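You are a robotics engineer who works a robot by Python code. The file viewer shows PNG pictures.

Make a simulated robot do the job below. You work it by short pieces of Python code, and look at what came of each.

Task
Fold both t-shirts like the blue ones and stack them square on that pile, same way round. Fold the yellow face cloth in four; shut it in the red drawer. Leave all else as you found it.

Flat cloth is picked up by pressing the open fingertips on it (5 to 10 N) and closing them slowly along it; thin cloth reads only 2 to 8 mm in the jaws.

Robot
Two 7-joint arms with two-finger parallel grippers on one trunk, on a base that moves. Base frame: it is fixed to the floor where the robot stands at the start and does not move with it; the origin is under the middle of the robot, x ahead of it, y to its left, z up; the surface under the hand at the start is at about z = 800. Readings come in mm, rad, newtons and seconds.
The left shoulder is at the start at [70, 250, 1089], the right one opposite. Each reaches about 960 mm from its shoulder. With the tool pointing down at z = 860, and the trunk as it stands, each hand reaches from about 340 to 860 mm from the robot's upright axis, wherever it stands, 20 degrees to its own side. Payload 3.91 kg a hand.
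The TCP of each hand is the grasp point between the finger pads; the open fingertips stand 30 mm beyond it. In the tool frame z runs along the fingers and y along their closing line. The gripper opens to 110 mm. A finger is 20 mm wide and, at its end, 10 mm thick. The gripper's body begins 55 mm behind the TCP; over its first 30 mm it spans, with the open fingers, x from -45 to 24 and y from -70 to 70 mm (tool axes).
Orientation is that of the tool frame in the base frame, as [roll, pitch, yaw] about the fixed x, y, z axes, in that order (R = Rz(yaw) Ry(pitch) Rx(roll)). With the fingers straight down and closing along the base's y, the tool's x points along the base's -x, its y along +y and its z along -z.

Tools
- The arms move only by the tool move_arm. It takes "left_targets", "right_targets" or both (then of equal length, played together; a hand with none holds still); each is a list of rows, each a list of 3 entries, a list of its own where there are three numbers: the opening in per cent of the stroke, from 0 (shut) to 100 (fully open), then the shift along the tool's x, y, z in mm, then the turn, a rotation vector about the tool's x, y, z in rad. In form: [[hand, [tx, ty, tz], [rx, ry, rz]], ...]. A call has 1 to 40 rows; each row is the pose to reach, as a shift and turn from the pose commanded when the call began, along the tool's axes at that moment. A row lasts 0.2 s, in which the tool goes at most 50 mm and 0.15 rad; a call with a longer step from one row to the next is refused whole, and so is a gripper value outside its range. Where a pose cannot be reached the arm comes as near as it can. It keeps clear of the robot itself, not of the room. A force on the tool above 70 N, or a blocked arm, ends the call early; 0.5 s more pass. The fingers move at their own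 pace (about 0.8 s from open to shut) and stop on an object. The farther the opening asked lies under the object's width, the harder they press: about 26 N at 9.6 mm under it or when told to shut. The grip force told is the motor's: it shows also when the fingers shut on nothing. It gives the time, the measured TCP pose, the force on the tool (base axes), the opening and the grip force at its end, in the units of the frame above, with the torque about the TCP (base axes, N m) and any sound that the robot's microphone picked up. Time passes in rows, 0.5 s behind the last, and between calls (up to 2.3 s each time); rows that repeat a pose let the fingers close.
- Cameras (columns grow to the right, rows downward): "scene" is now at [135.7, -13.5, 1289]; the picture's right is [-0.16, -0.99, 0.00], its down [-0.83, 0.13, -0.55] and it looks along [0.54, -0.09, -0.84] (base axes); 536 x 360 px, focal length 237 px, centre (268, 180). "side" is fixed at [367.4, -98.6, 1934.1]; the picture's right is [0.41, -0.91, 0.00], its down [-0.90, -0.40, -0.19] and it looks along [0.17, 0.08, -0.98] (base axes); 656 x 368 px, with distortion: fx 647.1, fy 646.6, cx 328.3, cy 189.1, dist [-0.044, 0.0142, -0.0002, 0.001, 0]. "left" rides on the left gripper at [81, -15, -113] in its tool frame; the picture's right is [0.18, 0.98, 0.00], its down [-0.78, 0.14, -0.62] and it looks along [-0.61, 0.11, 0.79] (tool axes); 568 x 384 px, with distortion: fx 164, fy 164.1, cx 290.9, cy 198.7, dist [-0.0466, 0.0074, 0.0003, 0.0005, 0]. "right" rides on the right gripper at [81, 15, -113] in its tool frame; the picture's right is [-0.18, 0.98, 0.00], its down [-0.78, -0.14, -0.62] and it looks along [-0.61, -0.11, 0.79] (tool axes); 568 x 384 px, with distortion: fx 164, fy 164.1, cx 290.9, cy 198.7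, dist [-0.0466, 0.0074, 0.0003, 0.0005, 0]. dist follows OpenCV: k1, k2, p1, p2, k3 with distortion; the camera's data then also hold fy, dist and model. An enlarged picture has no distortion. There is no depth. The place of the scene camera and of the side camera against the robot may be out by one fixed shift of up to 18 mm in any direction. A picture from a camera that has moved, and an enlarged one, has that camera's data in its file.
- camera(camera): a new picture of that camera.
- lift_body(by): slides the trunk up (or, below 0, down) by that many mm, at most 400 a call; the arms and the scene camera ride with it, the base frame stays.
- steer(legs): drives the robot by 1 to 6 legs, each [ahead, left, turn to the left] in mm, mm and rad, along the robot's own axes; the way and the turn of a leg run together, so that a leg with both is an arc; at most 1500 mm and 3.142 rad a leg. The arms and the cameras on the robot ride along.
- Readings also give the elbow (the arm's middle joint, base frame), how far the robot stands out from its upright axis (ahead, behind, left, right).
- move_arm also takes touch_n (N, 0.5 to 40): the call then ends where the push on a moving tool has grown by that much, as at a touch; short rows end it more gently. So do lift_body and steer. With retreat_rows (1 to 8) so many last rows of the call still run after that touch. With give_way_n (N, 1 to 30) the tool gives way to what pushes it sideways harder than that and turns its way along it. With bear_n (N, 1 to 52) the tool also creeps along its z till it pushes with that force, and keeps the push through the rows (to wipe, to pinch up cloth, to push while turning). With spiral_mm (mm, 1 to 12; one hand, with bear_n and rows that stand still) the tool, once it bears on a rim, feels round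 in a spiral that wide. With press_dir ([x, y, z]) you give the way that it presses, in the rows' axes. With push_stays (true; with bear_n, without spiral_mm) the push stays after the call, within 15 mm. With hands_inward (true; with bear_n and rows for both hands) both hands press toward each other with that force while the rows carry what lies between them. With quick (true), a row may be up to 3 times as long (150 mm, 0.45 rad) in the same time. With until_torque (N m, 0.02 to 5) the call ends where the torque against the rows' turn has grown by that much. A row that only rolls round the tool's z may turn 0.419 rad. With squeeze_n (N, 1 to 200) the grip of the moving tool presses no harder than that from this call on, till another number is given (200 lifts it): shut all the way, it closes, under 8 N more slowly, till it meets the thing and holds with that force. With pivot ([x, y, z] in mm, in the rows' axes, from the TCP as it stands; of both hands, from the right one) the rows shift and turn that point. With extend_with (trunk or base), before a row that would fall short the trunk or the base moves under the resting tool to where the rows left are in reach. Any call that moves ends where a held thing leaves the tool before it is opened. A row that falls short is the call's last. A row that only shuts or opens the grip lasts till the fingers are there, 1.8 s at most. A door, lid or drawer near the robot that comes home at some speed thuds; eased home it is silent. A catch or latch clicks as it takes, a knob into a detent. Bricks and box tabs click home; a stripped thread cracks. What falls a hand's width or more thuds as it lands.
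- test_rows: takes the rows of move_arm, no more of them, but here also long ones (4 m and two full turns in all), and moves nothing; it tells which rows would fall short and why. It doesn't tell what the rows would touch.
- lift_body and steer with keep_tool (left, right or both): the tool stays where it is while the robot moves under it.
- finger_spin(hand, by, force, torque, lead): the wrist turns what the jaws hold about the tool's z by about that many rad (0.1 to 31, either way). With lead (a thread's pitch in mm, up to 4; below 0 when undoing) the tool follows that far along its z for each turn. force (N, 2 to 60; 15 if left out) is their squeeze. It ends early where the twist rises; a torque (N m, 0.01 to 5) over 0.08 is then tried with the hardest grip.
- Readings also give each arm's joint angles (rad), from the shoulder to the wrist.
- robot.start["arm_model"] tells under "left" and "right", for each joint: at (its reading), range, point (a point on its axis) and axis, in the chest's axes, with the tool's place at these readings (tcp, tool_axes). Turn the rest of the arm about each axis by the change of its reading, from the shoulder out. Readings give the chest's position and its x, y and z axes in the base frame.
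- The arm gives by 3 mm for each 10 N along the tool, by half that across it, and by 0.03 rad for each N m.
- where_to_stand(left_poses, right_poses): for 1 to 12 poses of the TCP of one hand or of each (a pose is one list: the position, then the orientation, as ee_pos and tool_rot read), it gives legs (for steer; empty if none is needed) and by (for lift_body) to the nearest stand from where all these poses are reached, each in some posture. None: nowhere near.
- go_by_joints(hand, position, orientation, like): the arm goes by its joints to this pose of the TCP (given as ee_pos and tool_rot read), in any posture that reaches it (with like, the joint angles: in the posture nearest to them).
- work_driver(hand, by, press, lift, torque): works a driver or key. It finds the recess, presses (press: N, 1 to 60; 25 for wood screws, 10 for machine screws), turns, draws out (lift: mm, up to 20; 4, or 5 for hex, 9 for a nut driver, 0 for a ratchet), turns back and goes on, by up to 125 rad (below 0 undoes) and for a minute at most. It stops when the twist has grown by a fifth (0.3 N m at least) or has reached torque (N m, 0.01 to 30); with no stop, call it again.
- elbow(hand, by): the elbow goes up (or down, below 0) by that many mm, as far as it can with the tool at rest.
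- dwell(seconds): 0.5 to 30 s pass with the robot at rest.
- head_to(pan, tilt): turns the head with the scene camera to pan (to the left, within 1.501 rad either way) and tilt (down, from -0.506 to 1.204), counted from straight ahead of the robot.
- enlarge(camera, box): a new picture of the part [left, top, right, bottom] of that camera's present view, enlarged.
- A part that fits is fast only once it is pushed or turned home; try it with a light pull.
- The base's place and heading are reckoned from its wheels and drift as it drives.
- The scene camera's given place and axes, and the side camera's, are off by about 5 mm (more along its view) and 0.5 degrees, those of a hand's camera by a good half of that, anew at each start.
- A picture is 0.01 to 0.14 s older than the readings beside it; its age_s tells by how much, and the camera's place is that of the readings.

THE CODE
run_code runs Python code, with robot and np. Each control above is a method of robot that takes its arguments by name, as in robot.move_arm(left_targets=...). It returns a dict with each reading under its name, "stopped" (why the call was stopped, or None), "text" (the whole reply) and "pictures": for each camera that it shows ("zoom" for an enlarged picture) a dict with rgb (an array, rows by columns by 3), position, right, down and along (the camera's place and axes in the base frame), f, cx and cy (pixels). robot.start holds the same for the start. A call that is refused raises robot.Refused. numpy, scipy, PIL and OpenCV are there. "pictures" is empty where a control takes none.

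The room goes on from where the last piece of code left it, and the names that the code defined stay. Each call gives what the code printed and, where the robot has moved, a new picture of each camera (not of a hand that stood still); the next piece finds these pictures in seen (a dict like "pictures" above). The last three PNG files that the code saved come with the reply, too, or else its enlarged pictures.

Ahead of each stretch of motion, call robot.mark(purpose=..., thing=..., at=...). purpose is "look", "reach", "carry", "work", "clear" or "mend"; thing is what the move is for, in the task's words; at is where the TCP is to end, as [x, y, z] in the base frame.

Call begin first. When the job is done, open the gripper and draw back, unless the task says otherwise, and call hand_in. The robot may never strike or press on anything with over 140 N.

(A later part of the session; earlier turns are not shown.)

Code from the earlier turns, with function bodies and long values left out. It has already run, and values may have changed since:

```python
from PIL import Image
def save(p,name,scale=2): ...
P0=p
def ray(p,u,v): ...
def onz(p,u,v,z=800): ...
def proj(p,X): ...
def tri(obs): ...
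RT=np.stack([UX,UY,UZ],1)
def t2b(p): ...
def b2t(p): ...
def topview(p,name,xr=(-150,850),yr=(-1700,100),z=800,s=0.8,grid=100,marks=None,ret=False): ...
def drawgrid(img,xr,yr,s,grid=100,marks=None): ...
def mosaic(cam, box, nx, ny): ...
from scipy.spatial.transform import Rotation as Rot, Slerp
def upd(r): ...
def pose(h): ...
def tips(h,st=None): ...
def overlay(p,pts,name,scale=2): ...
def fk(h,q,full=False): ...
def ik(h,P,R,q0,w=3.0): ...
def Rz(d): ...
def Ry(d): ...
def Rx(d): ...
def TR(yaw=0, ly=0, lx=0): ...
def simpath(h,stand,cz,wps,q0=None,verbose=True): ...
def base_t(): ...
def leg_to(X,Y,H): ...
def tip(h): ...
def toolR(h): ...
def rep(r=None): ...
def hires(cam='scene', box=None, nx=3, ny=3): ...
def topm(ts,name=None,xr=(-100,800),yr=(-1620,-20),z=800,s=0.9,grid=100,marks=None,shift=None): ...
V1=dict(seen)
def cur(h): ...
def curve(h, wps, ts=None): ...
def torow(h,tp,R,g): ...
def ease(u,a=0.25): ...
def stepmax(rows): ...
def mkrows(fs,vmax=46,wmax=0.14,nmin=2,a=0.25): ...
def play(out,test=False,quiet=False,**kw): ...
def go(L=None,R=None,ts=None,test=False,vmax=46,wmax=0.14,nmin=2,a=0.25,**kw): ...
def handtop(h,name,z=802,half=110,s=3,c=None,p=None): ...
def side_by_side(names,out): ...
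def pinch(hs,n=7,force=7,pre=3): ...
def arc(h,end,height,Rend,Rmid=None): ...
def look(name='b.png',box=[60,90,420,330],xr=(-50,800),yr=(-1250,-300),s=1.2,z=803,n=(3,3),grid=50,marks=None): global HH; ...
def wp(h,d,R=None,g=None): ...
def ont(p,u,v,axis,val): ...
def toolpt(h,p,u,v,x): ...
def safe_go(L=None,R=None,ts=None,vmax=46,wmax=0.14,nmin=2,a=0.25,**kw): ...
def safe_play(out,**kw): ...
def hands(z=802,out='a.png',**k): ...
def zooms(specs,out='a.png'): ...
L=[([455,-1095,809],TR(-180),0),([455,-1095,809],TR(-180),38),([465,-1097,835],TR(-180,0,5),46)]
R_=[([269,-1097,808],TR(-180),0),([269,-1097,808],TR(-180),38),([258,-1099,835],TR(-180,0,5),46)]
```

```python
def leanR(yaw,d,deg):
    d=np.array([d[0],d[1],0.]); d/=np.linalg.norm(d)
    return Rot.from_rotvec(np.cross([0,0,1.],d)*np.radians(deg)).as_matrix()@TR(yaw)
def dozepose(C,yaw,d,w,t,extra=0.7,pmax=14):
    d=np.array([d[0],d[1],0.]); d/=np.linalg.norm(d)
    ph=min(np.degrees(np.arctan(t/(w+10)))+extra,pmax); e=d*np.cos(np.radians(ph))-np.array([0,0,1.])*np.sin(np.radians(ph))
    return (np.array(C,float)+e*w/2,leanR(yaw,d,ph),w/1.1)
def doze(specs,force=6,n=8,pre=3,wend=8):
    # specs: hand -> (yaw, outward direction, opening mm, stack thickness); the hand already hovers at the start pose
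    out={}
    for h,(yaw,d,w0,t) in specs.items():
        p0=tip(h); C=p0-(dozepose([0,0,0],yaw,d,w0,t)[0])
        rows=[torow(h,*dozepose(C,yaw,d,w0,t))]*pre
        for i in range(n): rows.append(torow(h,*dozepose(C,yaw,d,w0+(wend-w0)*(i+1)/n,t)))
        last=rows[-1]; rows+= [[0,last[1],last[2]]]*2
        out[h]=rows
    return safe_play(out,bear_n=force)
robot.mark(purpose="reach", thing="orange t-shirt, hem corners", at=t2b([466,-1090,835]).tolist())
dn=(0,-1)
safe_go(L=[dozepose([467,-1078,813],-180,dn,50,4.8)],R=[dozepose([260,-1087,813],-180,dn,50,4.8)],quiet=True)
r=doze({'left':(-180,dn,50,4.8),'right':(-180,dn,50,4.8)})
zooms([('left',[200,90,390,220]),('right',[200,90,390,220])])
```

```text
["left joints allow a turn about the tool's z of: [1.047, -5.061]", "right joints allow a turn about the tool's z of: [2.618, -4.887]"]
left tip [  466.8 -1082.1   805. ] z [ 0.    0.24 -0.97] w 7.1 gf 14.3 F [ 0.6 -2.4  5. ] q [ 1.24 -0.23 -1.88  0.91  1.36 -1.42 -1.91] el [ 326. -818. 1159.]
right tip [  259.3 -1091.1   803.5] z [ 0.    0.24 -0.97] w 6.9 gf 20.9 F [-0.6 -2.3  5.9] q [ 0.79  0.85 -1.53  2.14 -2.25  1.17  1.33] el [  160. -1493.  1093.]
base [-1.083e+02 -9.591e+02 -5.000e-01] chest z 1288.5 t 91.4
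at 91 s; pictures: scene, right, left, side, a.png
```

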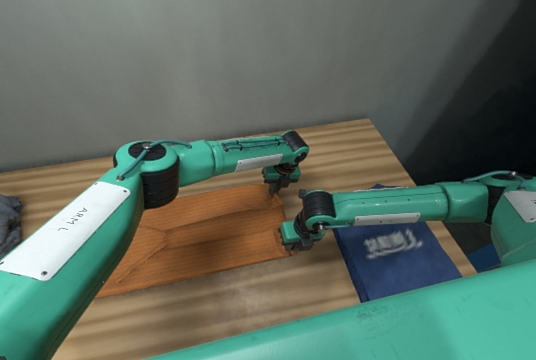

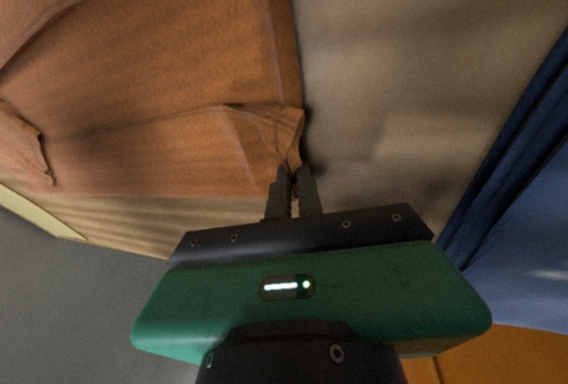

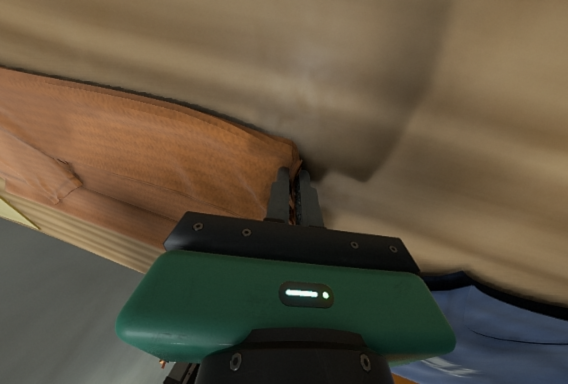

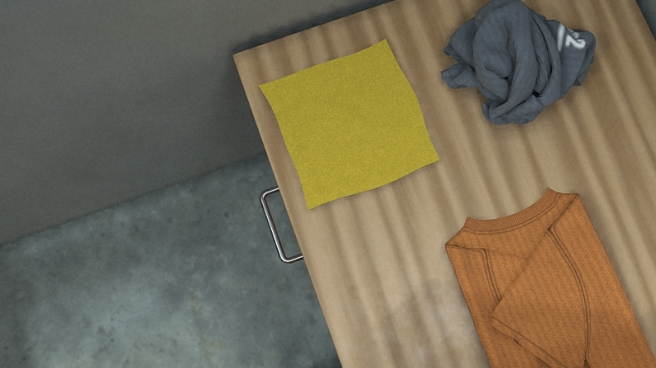

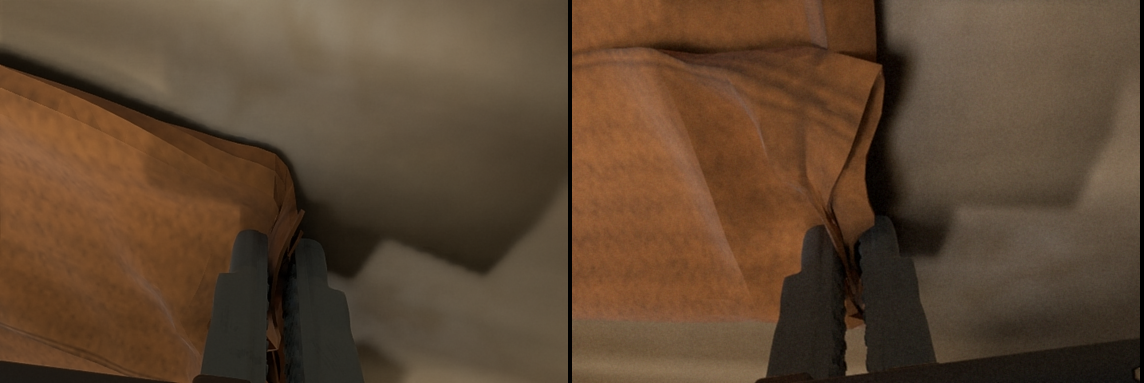

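```python
zb=robot.enlarge(camera='left',box=[400,240,568,354])['pictures']['zoom']; save(zb,'b.png',1.5)
ps=robot.enlarge(camera='side',box=[400,170,656,314])['pictures']['zoom']
_=topm(ps,'c.png',xr=(150,600),yr=(-700,-350),s=2,grid=20,z=805)
robot.mark(purpose="work", thing="orange t-shirt, fold hem to collar", at=t2b([466,-500,850]).tolist())
r=safe_go(L=[([467,-1050,875],TR(-180,0,5),0),([467,-940,960],TR(-180,0,-10),0)],R=[([260,-1059,875],TR(-180,0,5),0),([260,-949,960],TR(-180,0,-10),0)],nmin=9)
zooms([('left',[150,60,440,256]),('right',[150,60,440,256])])
```

```text
["left joints allow a turn about the tool's z of: [1.047, -4.887]", "right joints allow a turn about the tool's z of: [1.222, -4.887]"]
left tip [ 466.8 -937.1  958.3] z [ 0.   -0.17 -0.98] w 6.7 gf 13.5 F [-0.1 -0.4  0.2] q [ 1.42  0.44 -1.66  1.68  1.46 -1.27 -1.89] el [ 331. -556. 1230.]
right tip [ 260.4 -948.   959.2] z [ 0.   -0.17 -0.98] w 6.5 gf 20.3 F [ 0.3  0.1 -0.3] q [ 1.3   0.21 -1.65  2.06 -1.83  1.75  1.86] el [  343. -1270.  1180.]
base [-1.083e+02 -9.591e+02 -5.000e-01] chest z 1288.7 t 94.4
at 94 s; pictures: scene, right, left, side, b.png, c.png, a.png
```

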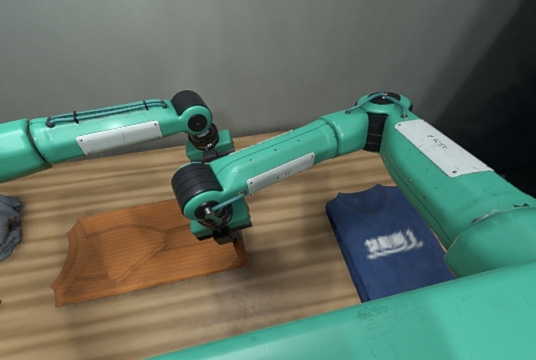

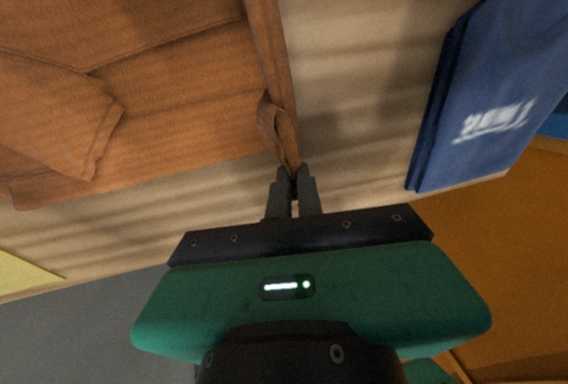

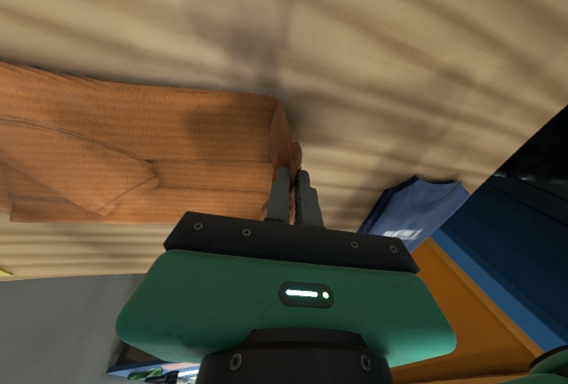

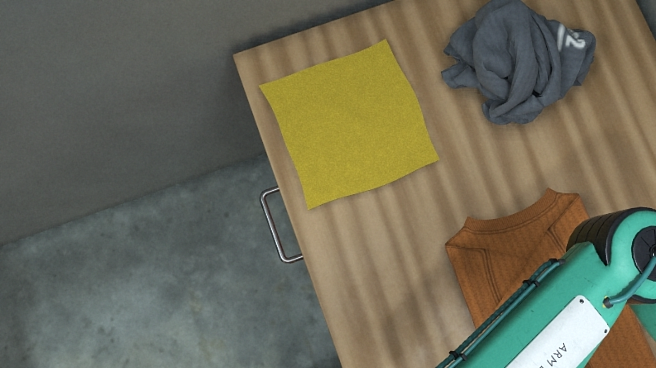

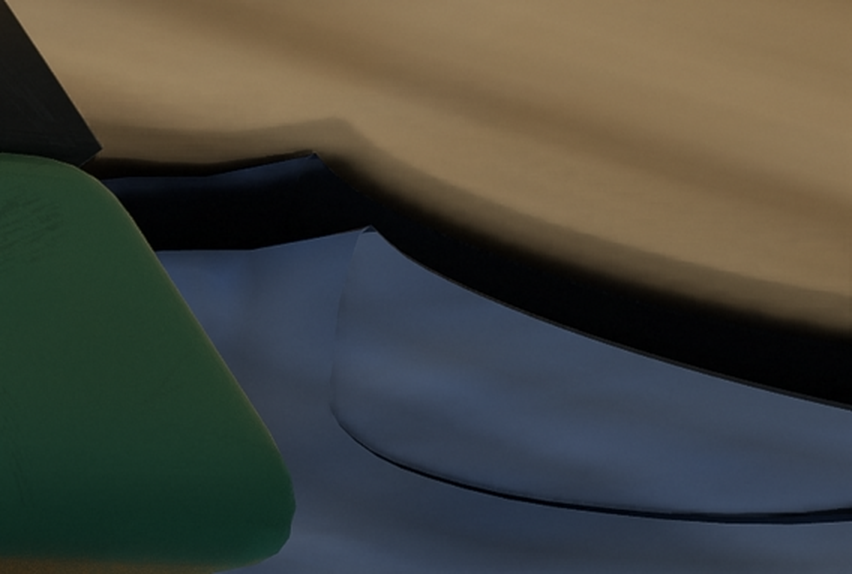

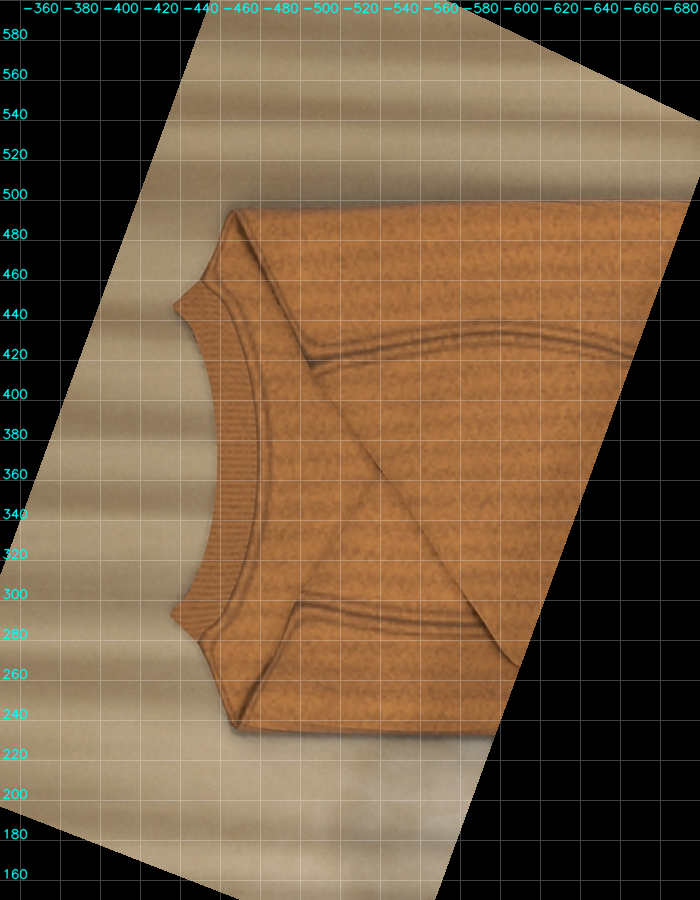

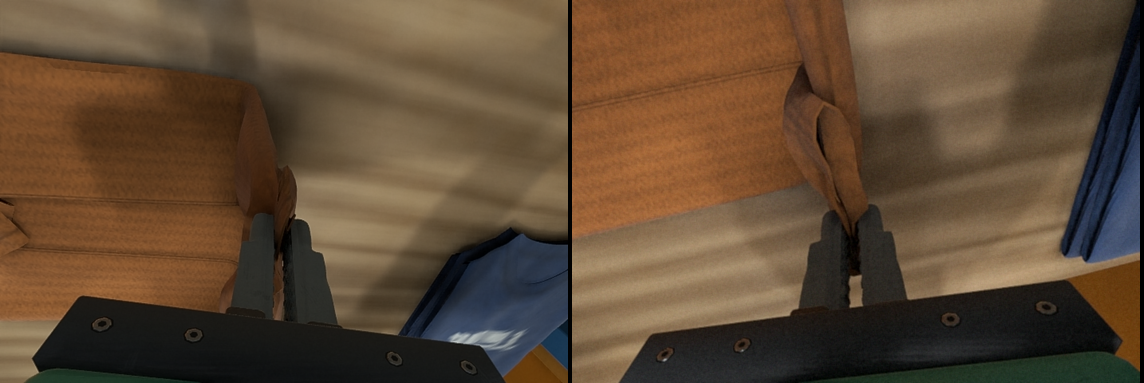

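```python
rep(robot.steer(legs=[leg_to(-108,-610,0)]))
L=[([468,-535,900],TR(-180,0,-22),0),([468,-498,826],TR(-180,0,-32),0)]; R_=[([261,-541,900],TR(-180,0,-22),0),([261,-500,826],TR(-180,0,-32),0)]
go(L=L,R=R_,test=True)
zooms([('left',[100,0,460,243]),('right',[100,0,460,243])])
```

```text
left tip [ 465.8 -593.4  958.3] z [ 0.   -0.17 -0.99] w 6.7 gf 13.1 F [-0.2 -0.6  0.3] q [ 1.42  0.44 -1.66  1.68  1.46 -1.27 -1.89] el [ 328. -212. 1230.]
right tip [ 259.4 -605.2  958.9] z [-0.   -0.17 -0.98] w 6.5 gf 19.9 F [ 0.3  0.1 -0.1] q [ 1.3   0.21 -1.65  2.06 -1.82  1.75  1.86] el [ 344. -926. 1180.]
base [-1.060e+02 -6.116e+02  5.000e-01] chest z 1288.7 t 96.8
every row is in reach
at 97 s; pictures: scene, right, left, side, a.png
```

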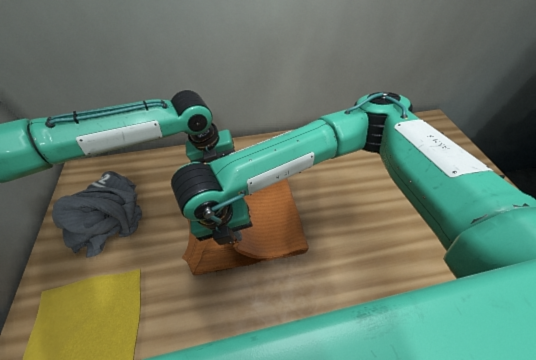

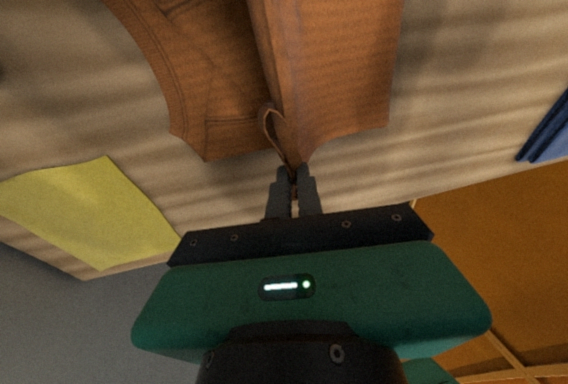

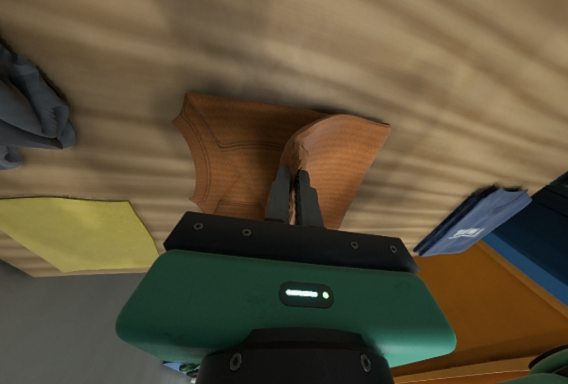

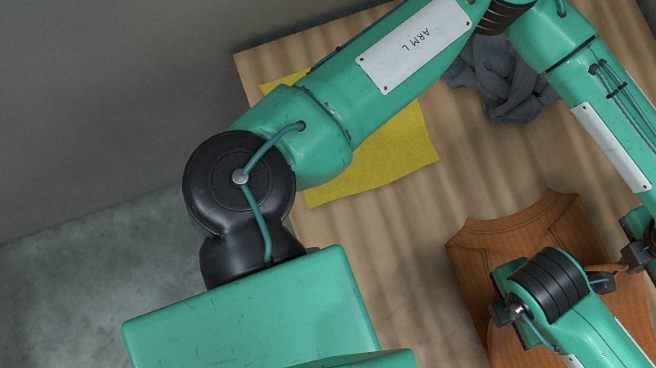

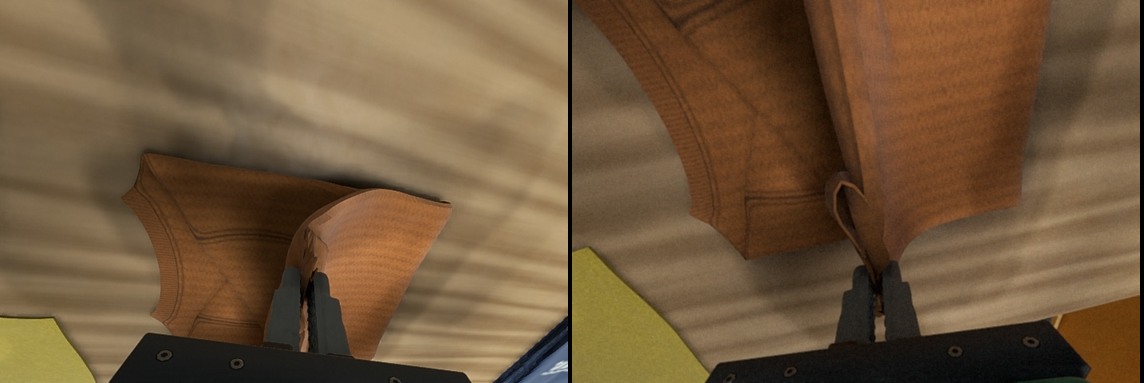

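```python
pl=robot.enlarge(camera='left',box=[100,0,460,243])['pictures']['zoom']; pr=robot.enlarge(camera='right',box=[100,0,460,243])['pictures']['zoom']
cf=b2t(onz(pl,146,153,806)); cn=b2t(onz(pr,748-572,259,806)); print(cf,cn,b2t(onz(pl,123,198,804)),b2t(onz(pr,691-572,213,804)),'fold',b2t(onz(pl,451,204,806)),b2t(onz(pr,1020-572,205,806)))
```

```text
[ 499.50687573 -459.71239164  806.        ] [ 242.62985286 -470.64405768  806.        ] [ 455.23480923 -430.39902211  804.        ] [ 302.95971332 -438.87081232  804.        ] fold [ 505.22375827 -807.50841158  806.        ] [ 230.71008215 -820.64266228  806.        ]
at 97 s; pictures: 207_zoom.png, 208_zoom.png
```

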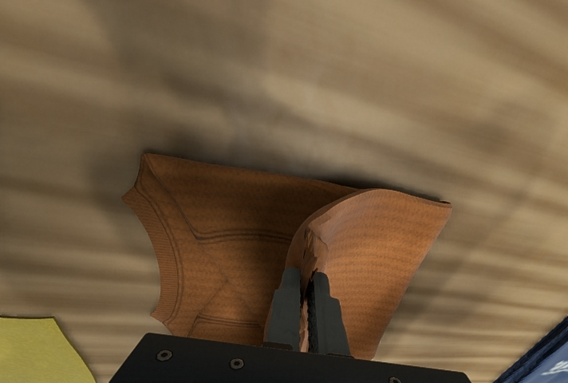

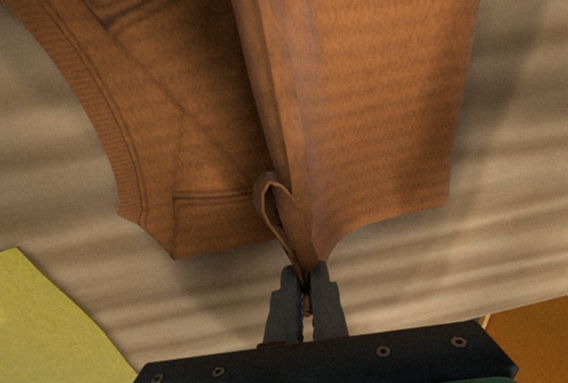

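```python
L=[([469,-533,900],TR(-180,0,-22),0),([470,-497,824],TR(-180,0,-34),0)]; R_=[([262,-543,900],TR(-180,0,-22),0),([263,-506,823],TR(-180,0,-34),0)]
r=safe_go(L=L,R=R_,nmin=7)
zooms([('left',[150,60,440,256]),('right',[150,60,440,256])])
```

```text
["left joints allow a turn about the tool's z of: [0.349, -6.109]", "right joints allow a turn about the tool's z of: [1.222, -4.712]"]
left tip [ 470.2 -496.9  823.4] z [ 0.   -0.56 -0.83] w 6.5 gf 12.9 F [ 0.1 -0.5  1.2] q [ 1.05  0.72 -1.56  1.56  1.66 -0.82 -2.5 ] el [ 234. -114. 1134.]
right tip [ 263.  -504.4  823.2] z [ 0.   -0.56 -0.83] w 6.3 gf 19.6 F [ 0.6 -0.1 -0.2] q [ 1.21 -0.31 -2.    1.33 -1.74  1.78  1.77] el [ 310. -722. 1148.]
base [-1.061e+02 -6.117e+02  5.000e-01] chest z 1289.2 t 99.6
at 100 s; pictures: scene, right, left, side, a.png
```

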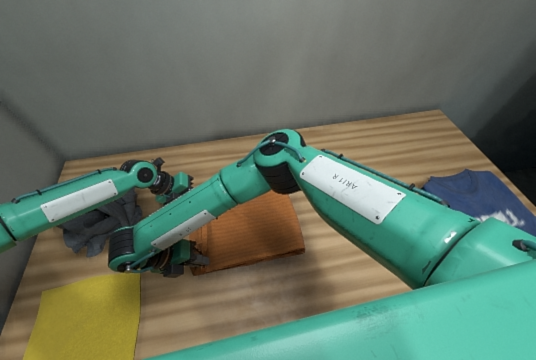

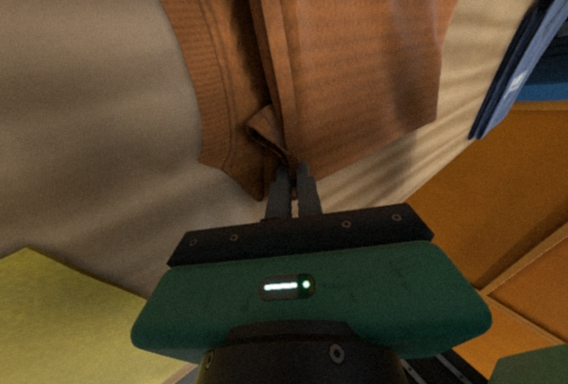

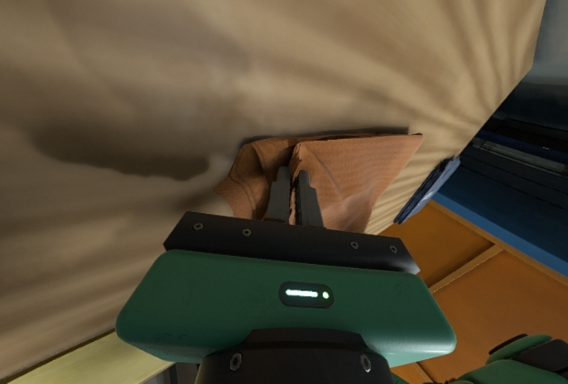

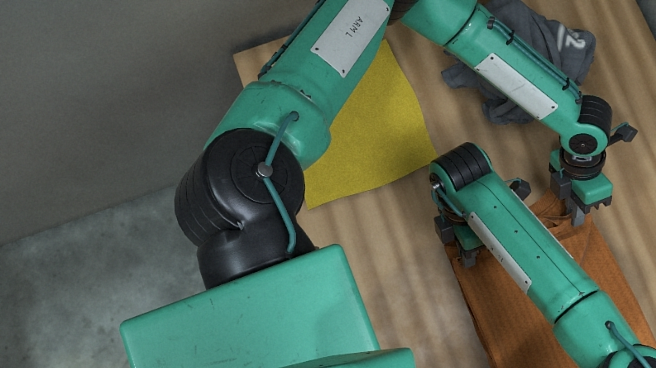

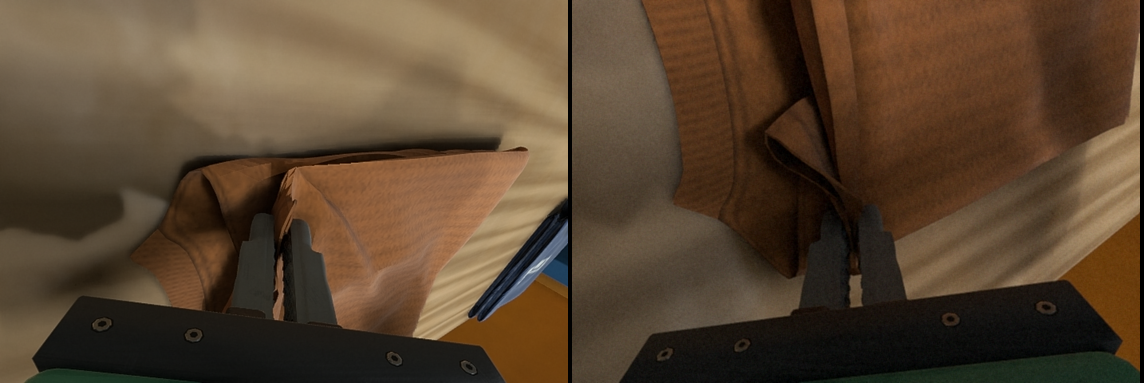

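```python
robot.mark(purpose="clear", thing="orange t-shirt", at=t2b([470,-445,880]).tolist())
def relsweep(h,d,yaw,z,run=52,lean1=12,g=15,up=35,g2=None,lean2=5):
    p=tip(h); d=np.array([d[0],d[1],0.])
    P=lambda a,zz: np.array([p[0],p[1],zz])+d*a
    return [(P(4,max(z+2,p[2])),leanR(yaw,d,0.5*lean1+17),g),(P(14,z),leanR(yaw,d,lean1),g),(P(run,z-1),leanR(yaw,d,lean1),g),(P(run+6,z+up),leanR(yaw,d,lean2),g2 or g)]
r=safe_go(L=relsweep('left',(0,1),-180,821,g2=40),R=relsweep('right',(0,1),-180,820,g2=40),ts=[0.25,0.45,0.78,1],nmin=14,a=0.08)
zooms([('left',[150,60,440,256]),('right',[150,60,440,256])],'b.png')
hands(z=812)
```

```text
["left joints allow a turn about the tool's z of: [0.873, -5.236]", "right joints allow a turn about the tool's z of: [1.571, -4.712]"]
left tip [ 470.4 -438.5  856.6] z [-0.   -0.09 -1.  ] w 44.3 gf 0.0 F [ 0.1 -0.2  0. ] q [ 1.29  0.67 -1.73  1.66  1.36 -1.19 -2.12] el [ 272. -127. 1196.]
right tip [ 262.9 -446.5  854.9] z [-0.   -0.09 -1.  ] w 44.1 gf 0.1 F [ 0.1 -0.1 -0.2] q [ 1.24 -0.15 -1.84  1.6  -1.89  1.45  1.82] el [ 333. -783. 1156.]
base [-1.061e+02 -6.117e+02  5.000e-01] chest z 1288.3 t 102.9
at 103 s; pictures: scene, right, left, side, b.png, a.png
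```

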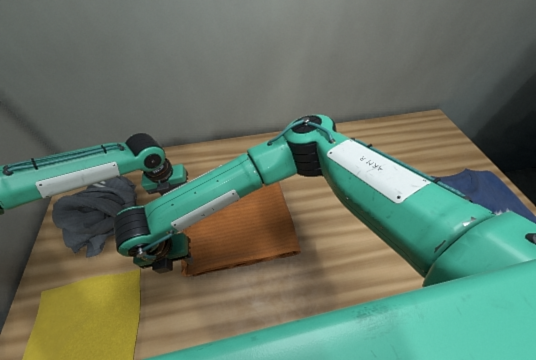

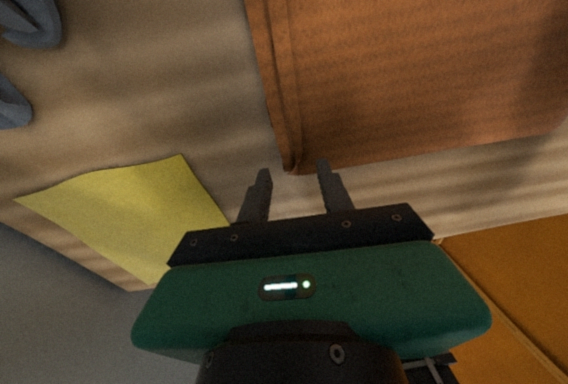

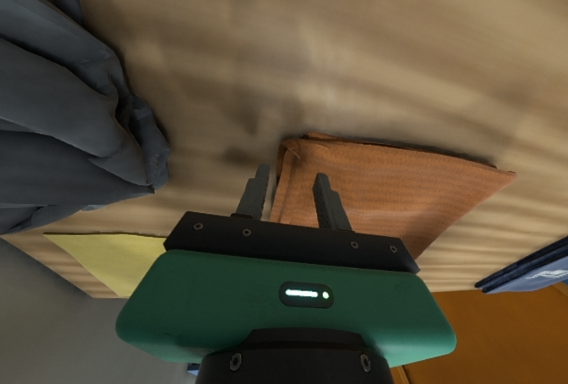

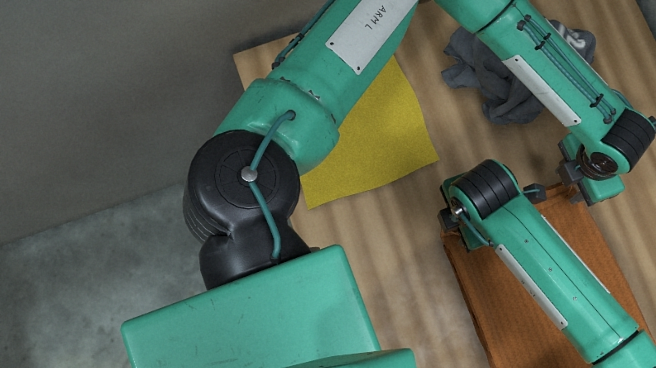

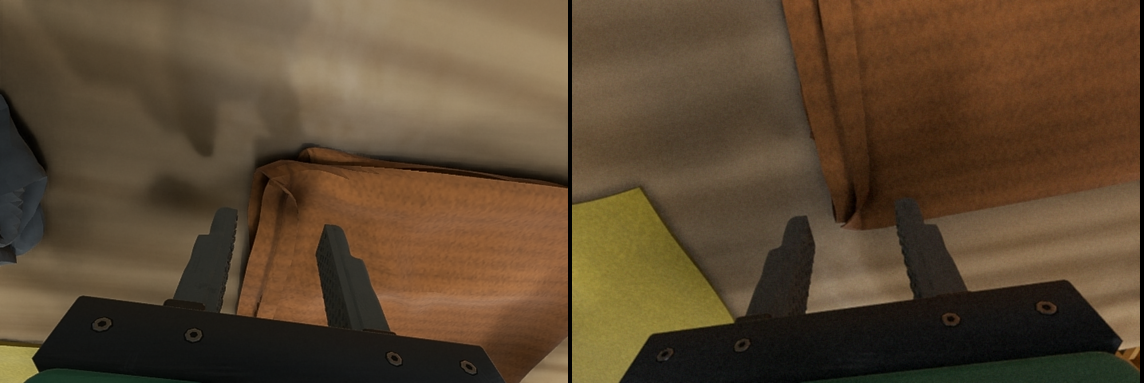

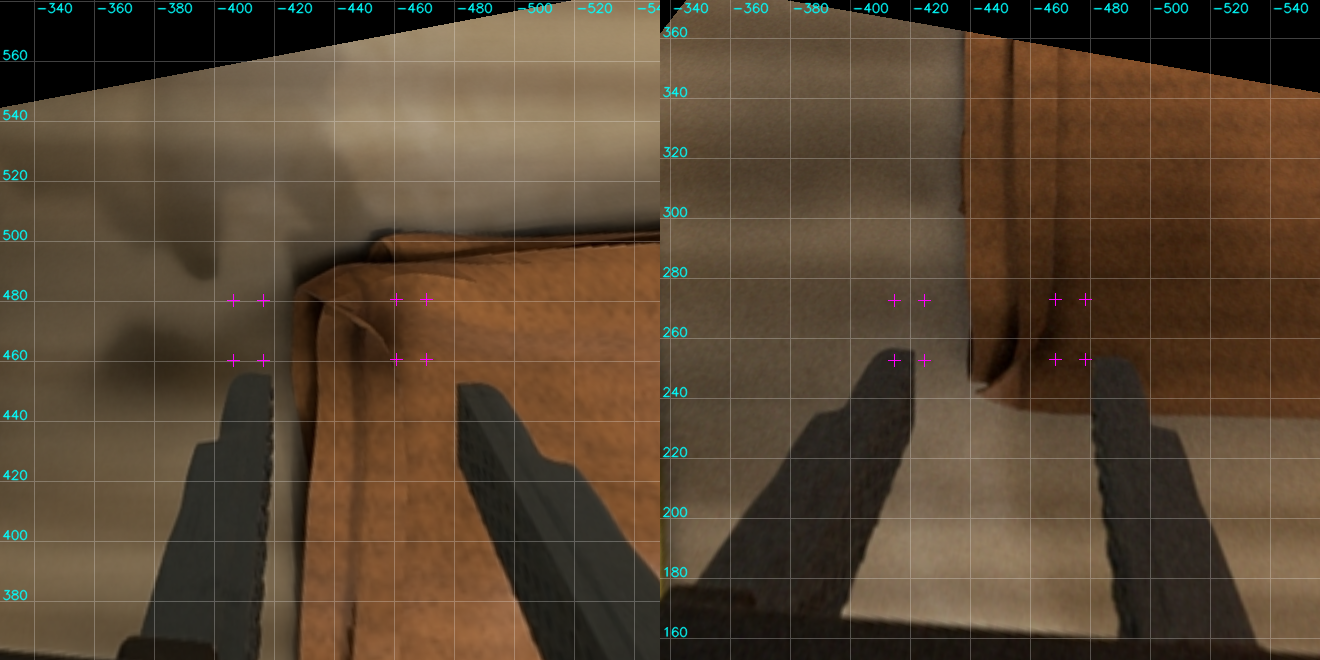

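```python
robot.mark(purpose="look", thing="blue pile and the room beside it", at=t2b(tip('left')).tolist())
upd(robot.head_to(pan=-1.15,tilt=0.55))
P2=robot.camera(camera='scene')['pictures']['scene']; save(P2,'a.png',2.5)
```

```text
at 104 s; pictures: scene, side, a.png
```

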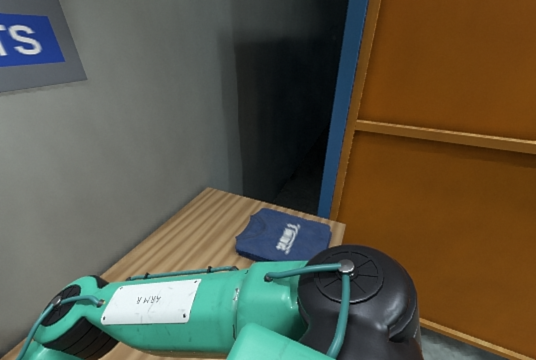

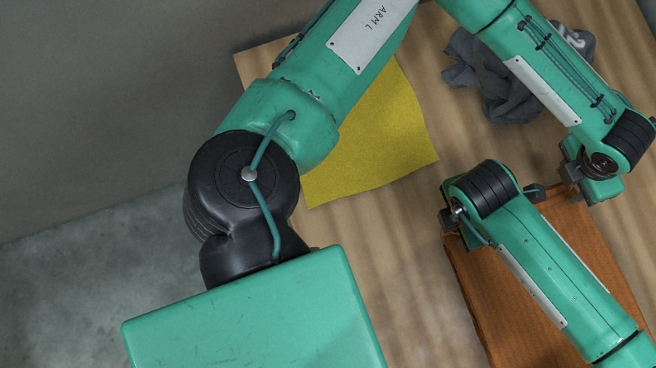

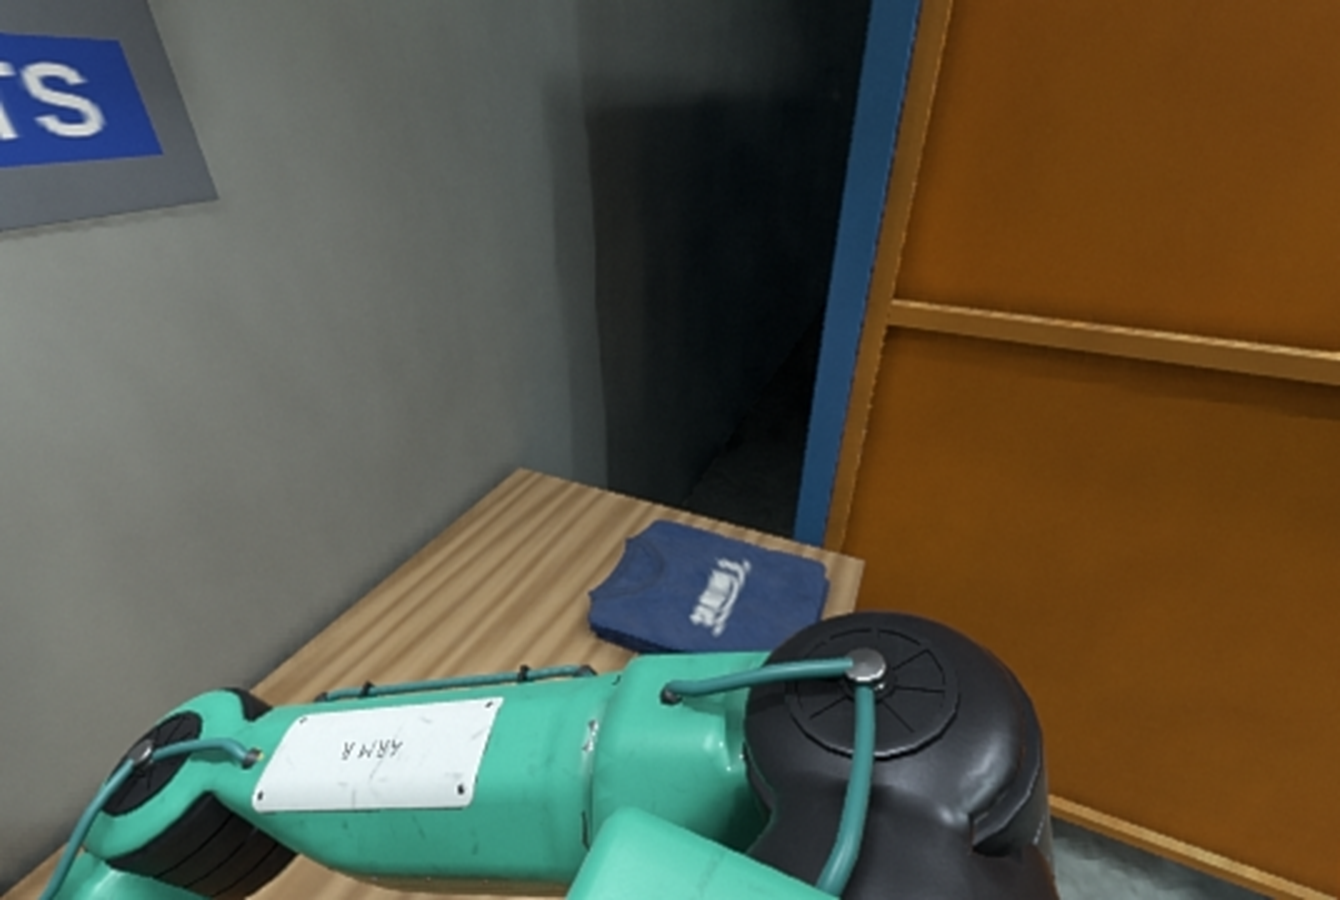

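```python
def planeline(p,a,b):
    # vertical edge seen between pixels a and b: direction of its ground line
    o,d1=ray(p,*a); _,d2=ray(p,*b); o=b2t(o); d=(d1+d2)@RT; return o[:2],d[:2]/np.linalg.norm(d[:2])
def cross2(l1,l2):
    t=np.linalg.solve(np.array([l1[1],-l2[1]]).T,l2[0]-l1[0]); return l1[0]+t[0]*l1[1]
# edge between the blue post and the orange frame
l1=planeline(P2,(921/2.5,0),(826/2.5,545/2.5)); l2=planeline(P0,(1339/2.5,305/2.5),(1228/2.5,440/2.5)); l3=planeline(V1['right'],(0,152),(108,127))
print(l1,l2,l3,cross2(l1,l2),cross2(l1,l3))
for u,v in[(1052,812),(1290,899)]: print([b2t(onz(P2,u/2.5,v/2.5,z)).round() for z in(0,100,150)])
for u,v in[(1062,660),(1255,840)]: print([b2t(onz(P0,u/2.5,v/2.5,z)).round() for z in(0,100,150)])
for u,v in[(127,0),(155,58)]: print([b2t(onz(V1['right'],u,v,z)).round() for z in(0,100,150)])
```

```text
(array([  -7.24243739, -709.42938133]), array([ 0.09328192, -0.99563974])) (array([-192.10475787, -700.31113229]), array([ 0.26674285, -0.96376774])) (array([   88.03203355, -1039.0409333 ]), array([-0.00175819, -0.99999845])) [   86.06838886 -1705.37762902] [   86.8458945  -1713.67629498]
[array([ -557., -1813.,     0.]), array([ -521., -1741.,   100.]), array([ -503., -1705.,   150.])]
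[array([-1022., -1821.,    -0.]), array([ -956., -1748.,   100.]), array([ -923., -1712.,   150.])]
[array([   77., -1821.,     0.]), array([   56., -1735.,   100.]), array([   46., -1693.,   150.])]
[array([ -333., -1856.,     0.]), array([ -323., -1768.,   100.]), array([ -317., -1724.,   150.])]
[array([ -420., -1827.,     0.]), array([ -381., -1765.,   100.]), array([ -361., -1735.,   150.])]
[array([ -179., -1840.,     0.]), array([ -158., -1777.,   100.]), array([ -148., -1746.,   150.])]
at 104 s; pictures: none, as the robot has not moved
```

```python
st0=tuple(base_t())
ql=simpath('left',st0,1289,[([468,-480,812],TR(-180,0,-18)),([468,-600,1010],TR(-180,0,0)),([468,-780,1120],TR(-180)),([430,-690,1180],TR(-130))])
qr=simpath('right',st0,1289,[([275,-490,812],TR(-180,0,-18)),([275,-610,1010],TR(-180,0,0)),([275,-790,1120],TR(-180)),([310,-840,1180],TR(-130))])
for st in [(-170,-950,-25),(-150,-920,-30),(-200,-980,-20)]:
    print(st)
    simpath('left',st,1289,[([120,-1250,1180],TR(-90)),([55,-1273,1140],TR(-90)),([240,-1273,1020],TR(-90,15)),([340,-1273,865],TR(-90,32))],q0=ql)
    simpath('right',st,1289,[([120,-1440,1180],TR(-90)),([55,-1467,1140],TR(-90)),([240,-1467,1020],TR(-90,15)),([340,-1467,865],TR(-90,32))],q0=qr)
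```

```text
left [ 468 -480  812] err 0.0 [ 1.15  0.64 -1.67  1.55  1.44 -0.97 -2.26] elbow [ 260. -135. 1153.]
left [ 468 -600 1010] err 0.0 [ 1.53  0.31 -1.67  1.6   1.53 -1.46 -1.86] elbow [ 343. -254. 1272.]
left [ 468 -780 1120] err 0.0 [ 1.66 -0.13 -1.56  1.18  1.65 -1.61 -1.84] elbow [ 351. -429. 1326.]
left [ 430 -690 1180] err 0.0 [ 1.78  0.12 -1.55  1.52  1.78 -1.63 -0.87] elbow [ 348. -329. 1374.]
right [ 275 -490  812] err 0.0 [ 1.21 -0.18 -1.94  1.45 -1.85  1.56  1.75] elbow [ 324. -768. 1145.]
right [ 275 -610 1010] err 0.0 [ 1.45  0.34 -1.63  2.14 -1.72  1.55  1.81] elbow [ 343. -974. 1242.]
right [ 275 -790 1120] err 0.0 [ 1.61  0.89 -1.44  2.38 -1.44  1.66  1.51] elbow [  232. -1156.  1303.]
right [ 310 -840 1180] err 0.0 [ 1.64  0.99 -1.3   2.26 -1.32  1.8   0.44] elbow [  199. -1183.  1313.]
(-170, -950, -25)
left [  120 -1250  1180] err 0.0 [ 1.96 -0.04 -1.62  1.75  1.95 -1.44  0.61] elbow [ 316. -938. 1440.]
left [   55 -1273  1140] err 0.0 [ 1.93 -0.19 -1.65  1.73  1.91 -1.37  0.74] elbow [ 286. -991. 1427.]
left [  240 -1273  1020] err 0.0 [ 1.6   0.07 -1.77  1.44  1.89 -1.33  0.18] elbow [ 361. -914. 1300.]
left [  340 -1273   865] err 0.0 [ 1.27 -0.05 -1.72  0.71  2.   -1.47 -0.44] elbow [ 323. -948. 1168.]
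right [  120 -1440  1180] err 0.0 [ 1.58  1.13 -1.27  2.08 -1.41  1.84 -1.04] elbow [ -196. -1604.  1298.]
right [   55 -1467  1140] err 0.0 [ 1.52  1.35 -1.3   2.21 -1.45  1.76 -1.15] elbow [ -284. -1599.  1290.]
right [  240 -1467  1020] err 0.0 [ 1.41  0.77 -1.49  1.55 -1.59  1.79 -1.23] elbow [  -59. -1570.  1245.]
right [  340 -1467   865] err 0.0 [ 1.26  0.15 -1.62  0.44 -1.69  1.81 -1.7 ] elbow [  111. -1402.  1168.]
(-150, -920, -30)
left [  120 -1250  1180] err 0.0 [ 1.96 -0.04 -1.64  1.72  1.95 -1.44  0.67] elbow [ 335. -951. 1442.]
left [   55 -1273  1140] err 0.0 [ 1.93 -0.19 -1.67  1.69  1.91 -1.37  0.78] elbow [  299. -1002.  1427.]
left [  240 -1273  1020] err 0.0 [ 1.61  0.09 -1.78  1.46  1.9  -1.3   0.25] elbow [ 388. -921. 1303.]
left [  340 -1273   865] err 0.0 [ 1.27  0.03 -1.72  0.81  2.01 -1.42 -0.36] elbow [ 358. -936. 1169.]
right [  120 -1440  1180] err 0.0 [ 1.58  1.08 -1.28  2.01 -1.43  1.84 -1.14] elbow [ -212. -1570.  1299.]
right [   55 -1467  1140] err 0.0 [ 1.52  1.29 -1.31  2.13 -1.47  1.76 -1.25] elbow [ -296. -1562.  1289.]
right [  240 -1467  1020] err 0.0 [ 1.42  0.7  -1.49  1.48 -1.61  1.8  -1.32] elbow [  -67. -1538.  1245.]
right [  340 -1467   865] err 2.5 [ 1.26 -0.05 -1.64  0.11 -1.75  1.77 -1.92] elbow [  131. -1324.  1167.]
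(-200, -980, -20)
left [  120 -1250  1180] err 0.0 [ 1.94 -0.02 -1.61  1.75  1.93 -1.46  0.52] elbow [ 288. -921. 1434.]
left [   55 -1273  1140] err 0.0 [ 1.92 -0.17 -1.64  1.76  1.89 -1.38  0.66] elbow [ 264. -974. 1422.]
left [  240 -1273  1020] err 0.0 [ 1.59  0.04 -1.75  1.39  1.89 -1.37  0.08] elbow [ 323. -909. 1295.]
left [  340 -1273   865] err 0.0 [ 1.25 -0.17 -1.72  0.5   1.98 -1.56 -0.59] elbow [ 267. -976. 1167.]
right [  120 -1440  1180] err 0.0 [ 1.58  1.16 -1.27  2.12 -1.4   1.84 -0.94] elbow [ -178. -1635.  1299.]
right [   55 -1467  1140] err 0.0 [ 1.52  1.38 -1.3   2.25 -1.43  1.75 -1.04] elbow [ -268. -1635.  1291.]
right [  240 -1467  1020] err 0.0 [ 1.41  0.82 -1.48  1.58 -1.58  1.78 -1.15] elbow [  -50. -1596.  1245.]
right [  340 -1467   865] err 0.0 [ 1.26  0.22 -1.61  0.5  -1.66  1.81 -1.62] elbow [  107. -1429.  1168.]
at 104 s; pictures: none, as the robot has not moved
```

```python
def dozepose(C,yaw,d,w,t,extra=0.7,pmax=19):
    d=np.array([d[0],d[1],0.]); d/=np.linalg.norm(d)
    ph=min(np.degrees(np.arctan(t/(w+10)))+extra,pmax); e=d*np.cos(np.radians(ph))-np.array([0,0,1.])*np.sin(np.radians(ph))
    return (np.array(C,float)+e*w/2,leanR(yaw,d,ph),w/1.1)
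robot.mark(purpose="reach", thing="folded orange t-shirt, collar end", at=t2b([468,-475,840]).tolist())
up=(0,1)
safe_go(L=[dozepose([468,-481,842],-180,up,60,10),dozepose([468,-481,818],-180,up,60,10)],R=[dozepose([277,-492,842],-180,up,60,10),dozepose([277,-492,817],-180,up,60,10)],ts=[0.55,1],nmin=6,quiet=True)
r=doze({'left':(-180,up,60,10),'right':(-180,up,60,10)},pre=4,n=9,wend=14)
zooms([('left',[200,90,390,220]),('right',[200,90,390,220])])
```

```text
["left joints allow a turn about the tool's z of: [0.698, -5.236]", "right joints allow a turn about the tool's z of: [1.571, -4.712]"]
left tip [ 467.9 -476.2  807.7] z [-0.   -0.33 -0.94] w 7.1 gf 4.7 F [-1.2  1.2  5.8] q [ 1.15  0.67 -1.68  1.57  1.45 -0.95 -2.26] el [ 258. -130. 1153.]
right tip [ 277.2 -487.2  805.8] z [-0.   -0.33 -0.94] w 9.4 gf 25.2 F [ 0.4 -0.3  6. ] q [ 1.2  -0.21 -1.95  1.42 -1.84  1.57  1.74] el [ 321. -761. 1141.]
base [-1.061e+02 -6.117e+02  5.000e-01] chest z 1288.3 t 114.1
at 114 s; pictures: scene, right, left, side, a.png
```

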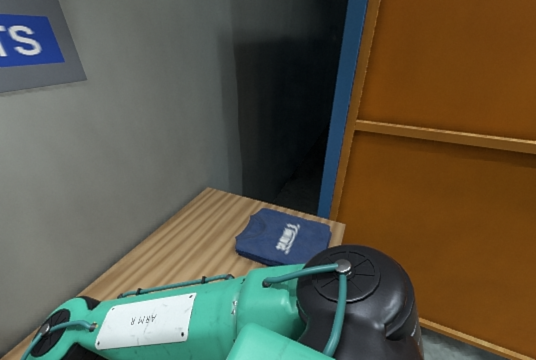

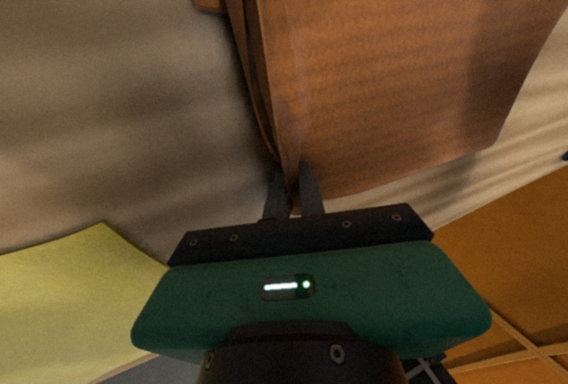

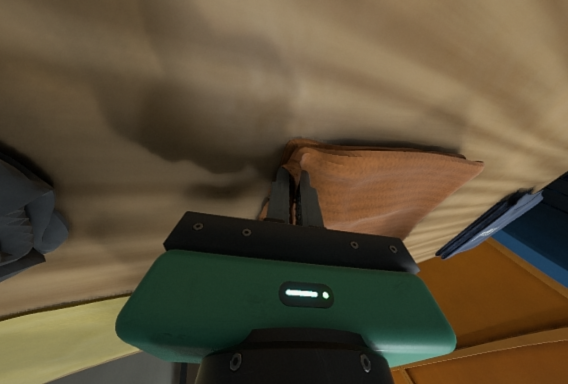

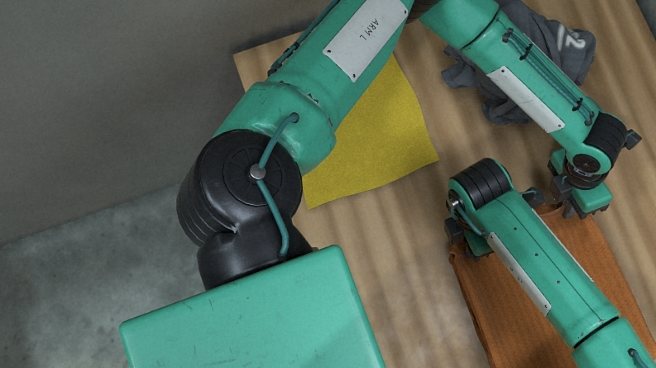

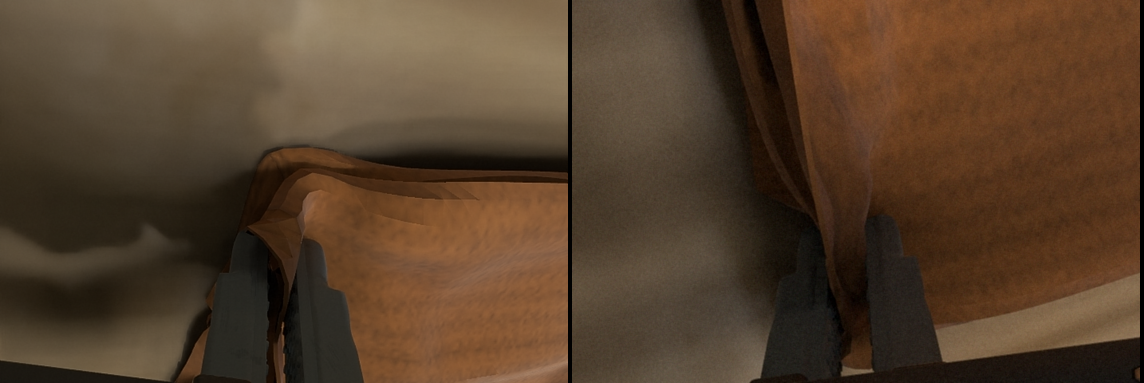

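```python
robot.mark(purpose="carry", thing="folded orange t-shirt", at=t2b([340,-1273,890]).tolist())
r=safe_go(L=[wp('left',[0,-10,60],TR(-180,0,-19),0)],R=[wp('right',[0,-10,60],TR(-180,0,-19),0)],nmin=5)
zooms([('left',[180,70,410,226]),('right',[180,70,410,226]),('side',[420,170,656,302])])
```

```text
["left joints allow a turn about the tool's z of: [0.698, -5.236]", "right joints allow a turn about the tool's z of: [1.396, -4.712]"]
left tip [ 467.8 -486.3  865.1] z [ 0.   -0.33 -0.95] w 6.9 gf 3.2 F [0.3 0.  0.4] q [ 1.22  0.69 -1.64  1.67  1.46 -1.03 -2.2 ] el [ 261. -122. 1177.]
right tip [ 276.6 -497.7  863.4] z [ 0.   -0.33 -0.94] w 8.6 gf 24.1 F [ 0.9 -0.1 -0.6] q [ 1.28 -0.16 -1.88  1.56 -1.79  1.64  1.8 ] el [ 336. -778. 1172.]
base [-1.061e+02 -6.117e+02  5.000e-01] chest z 1288.4 t 115.6
at 116 s; pictures: scene, right, left, side, a.png
```

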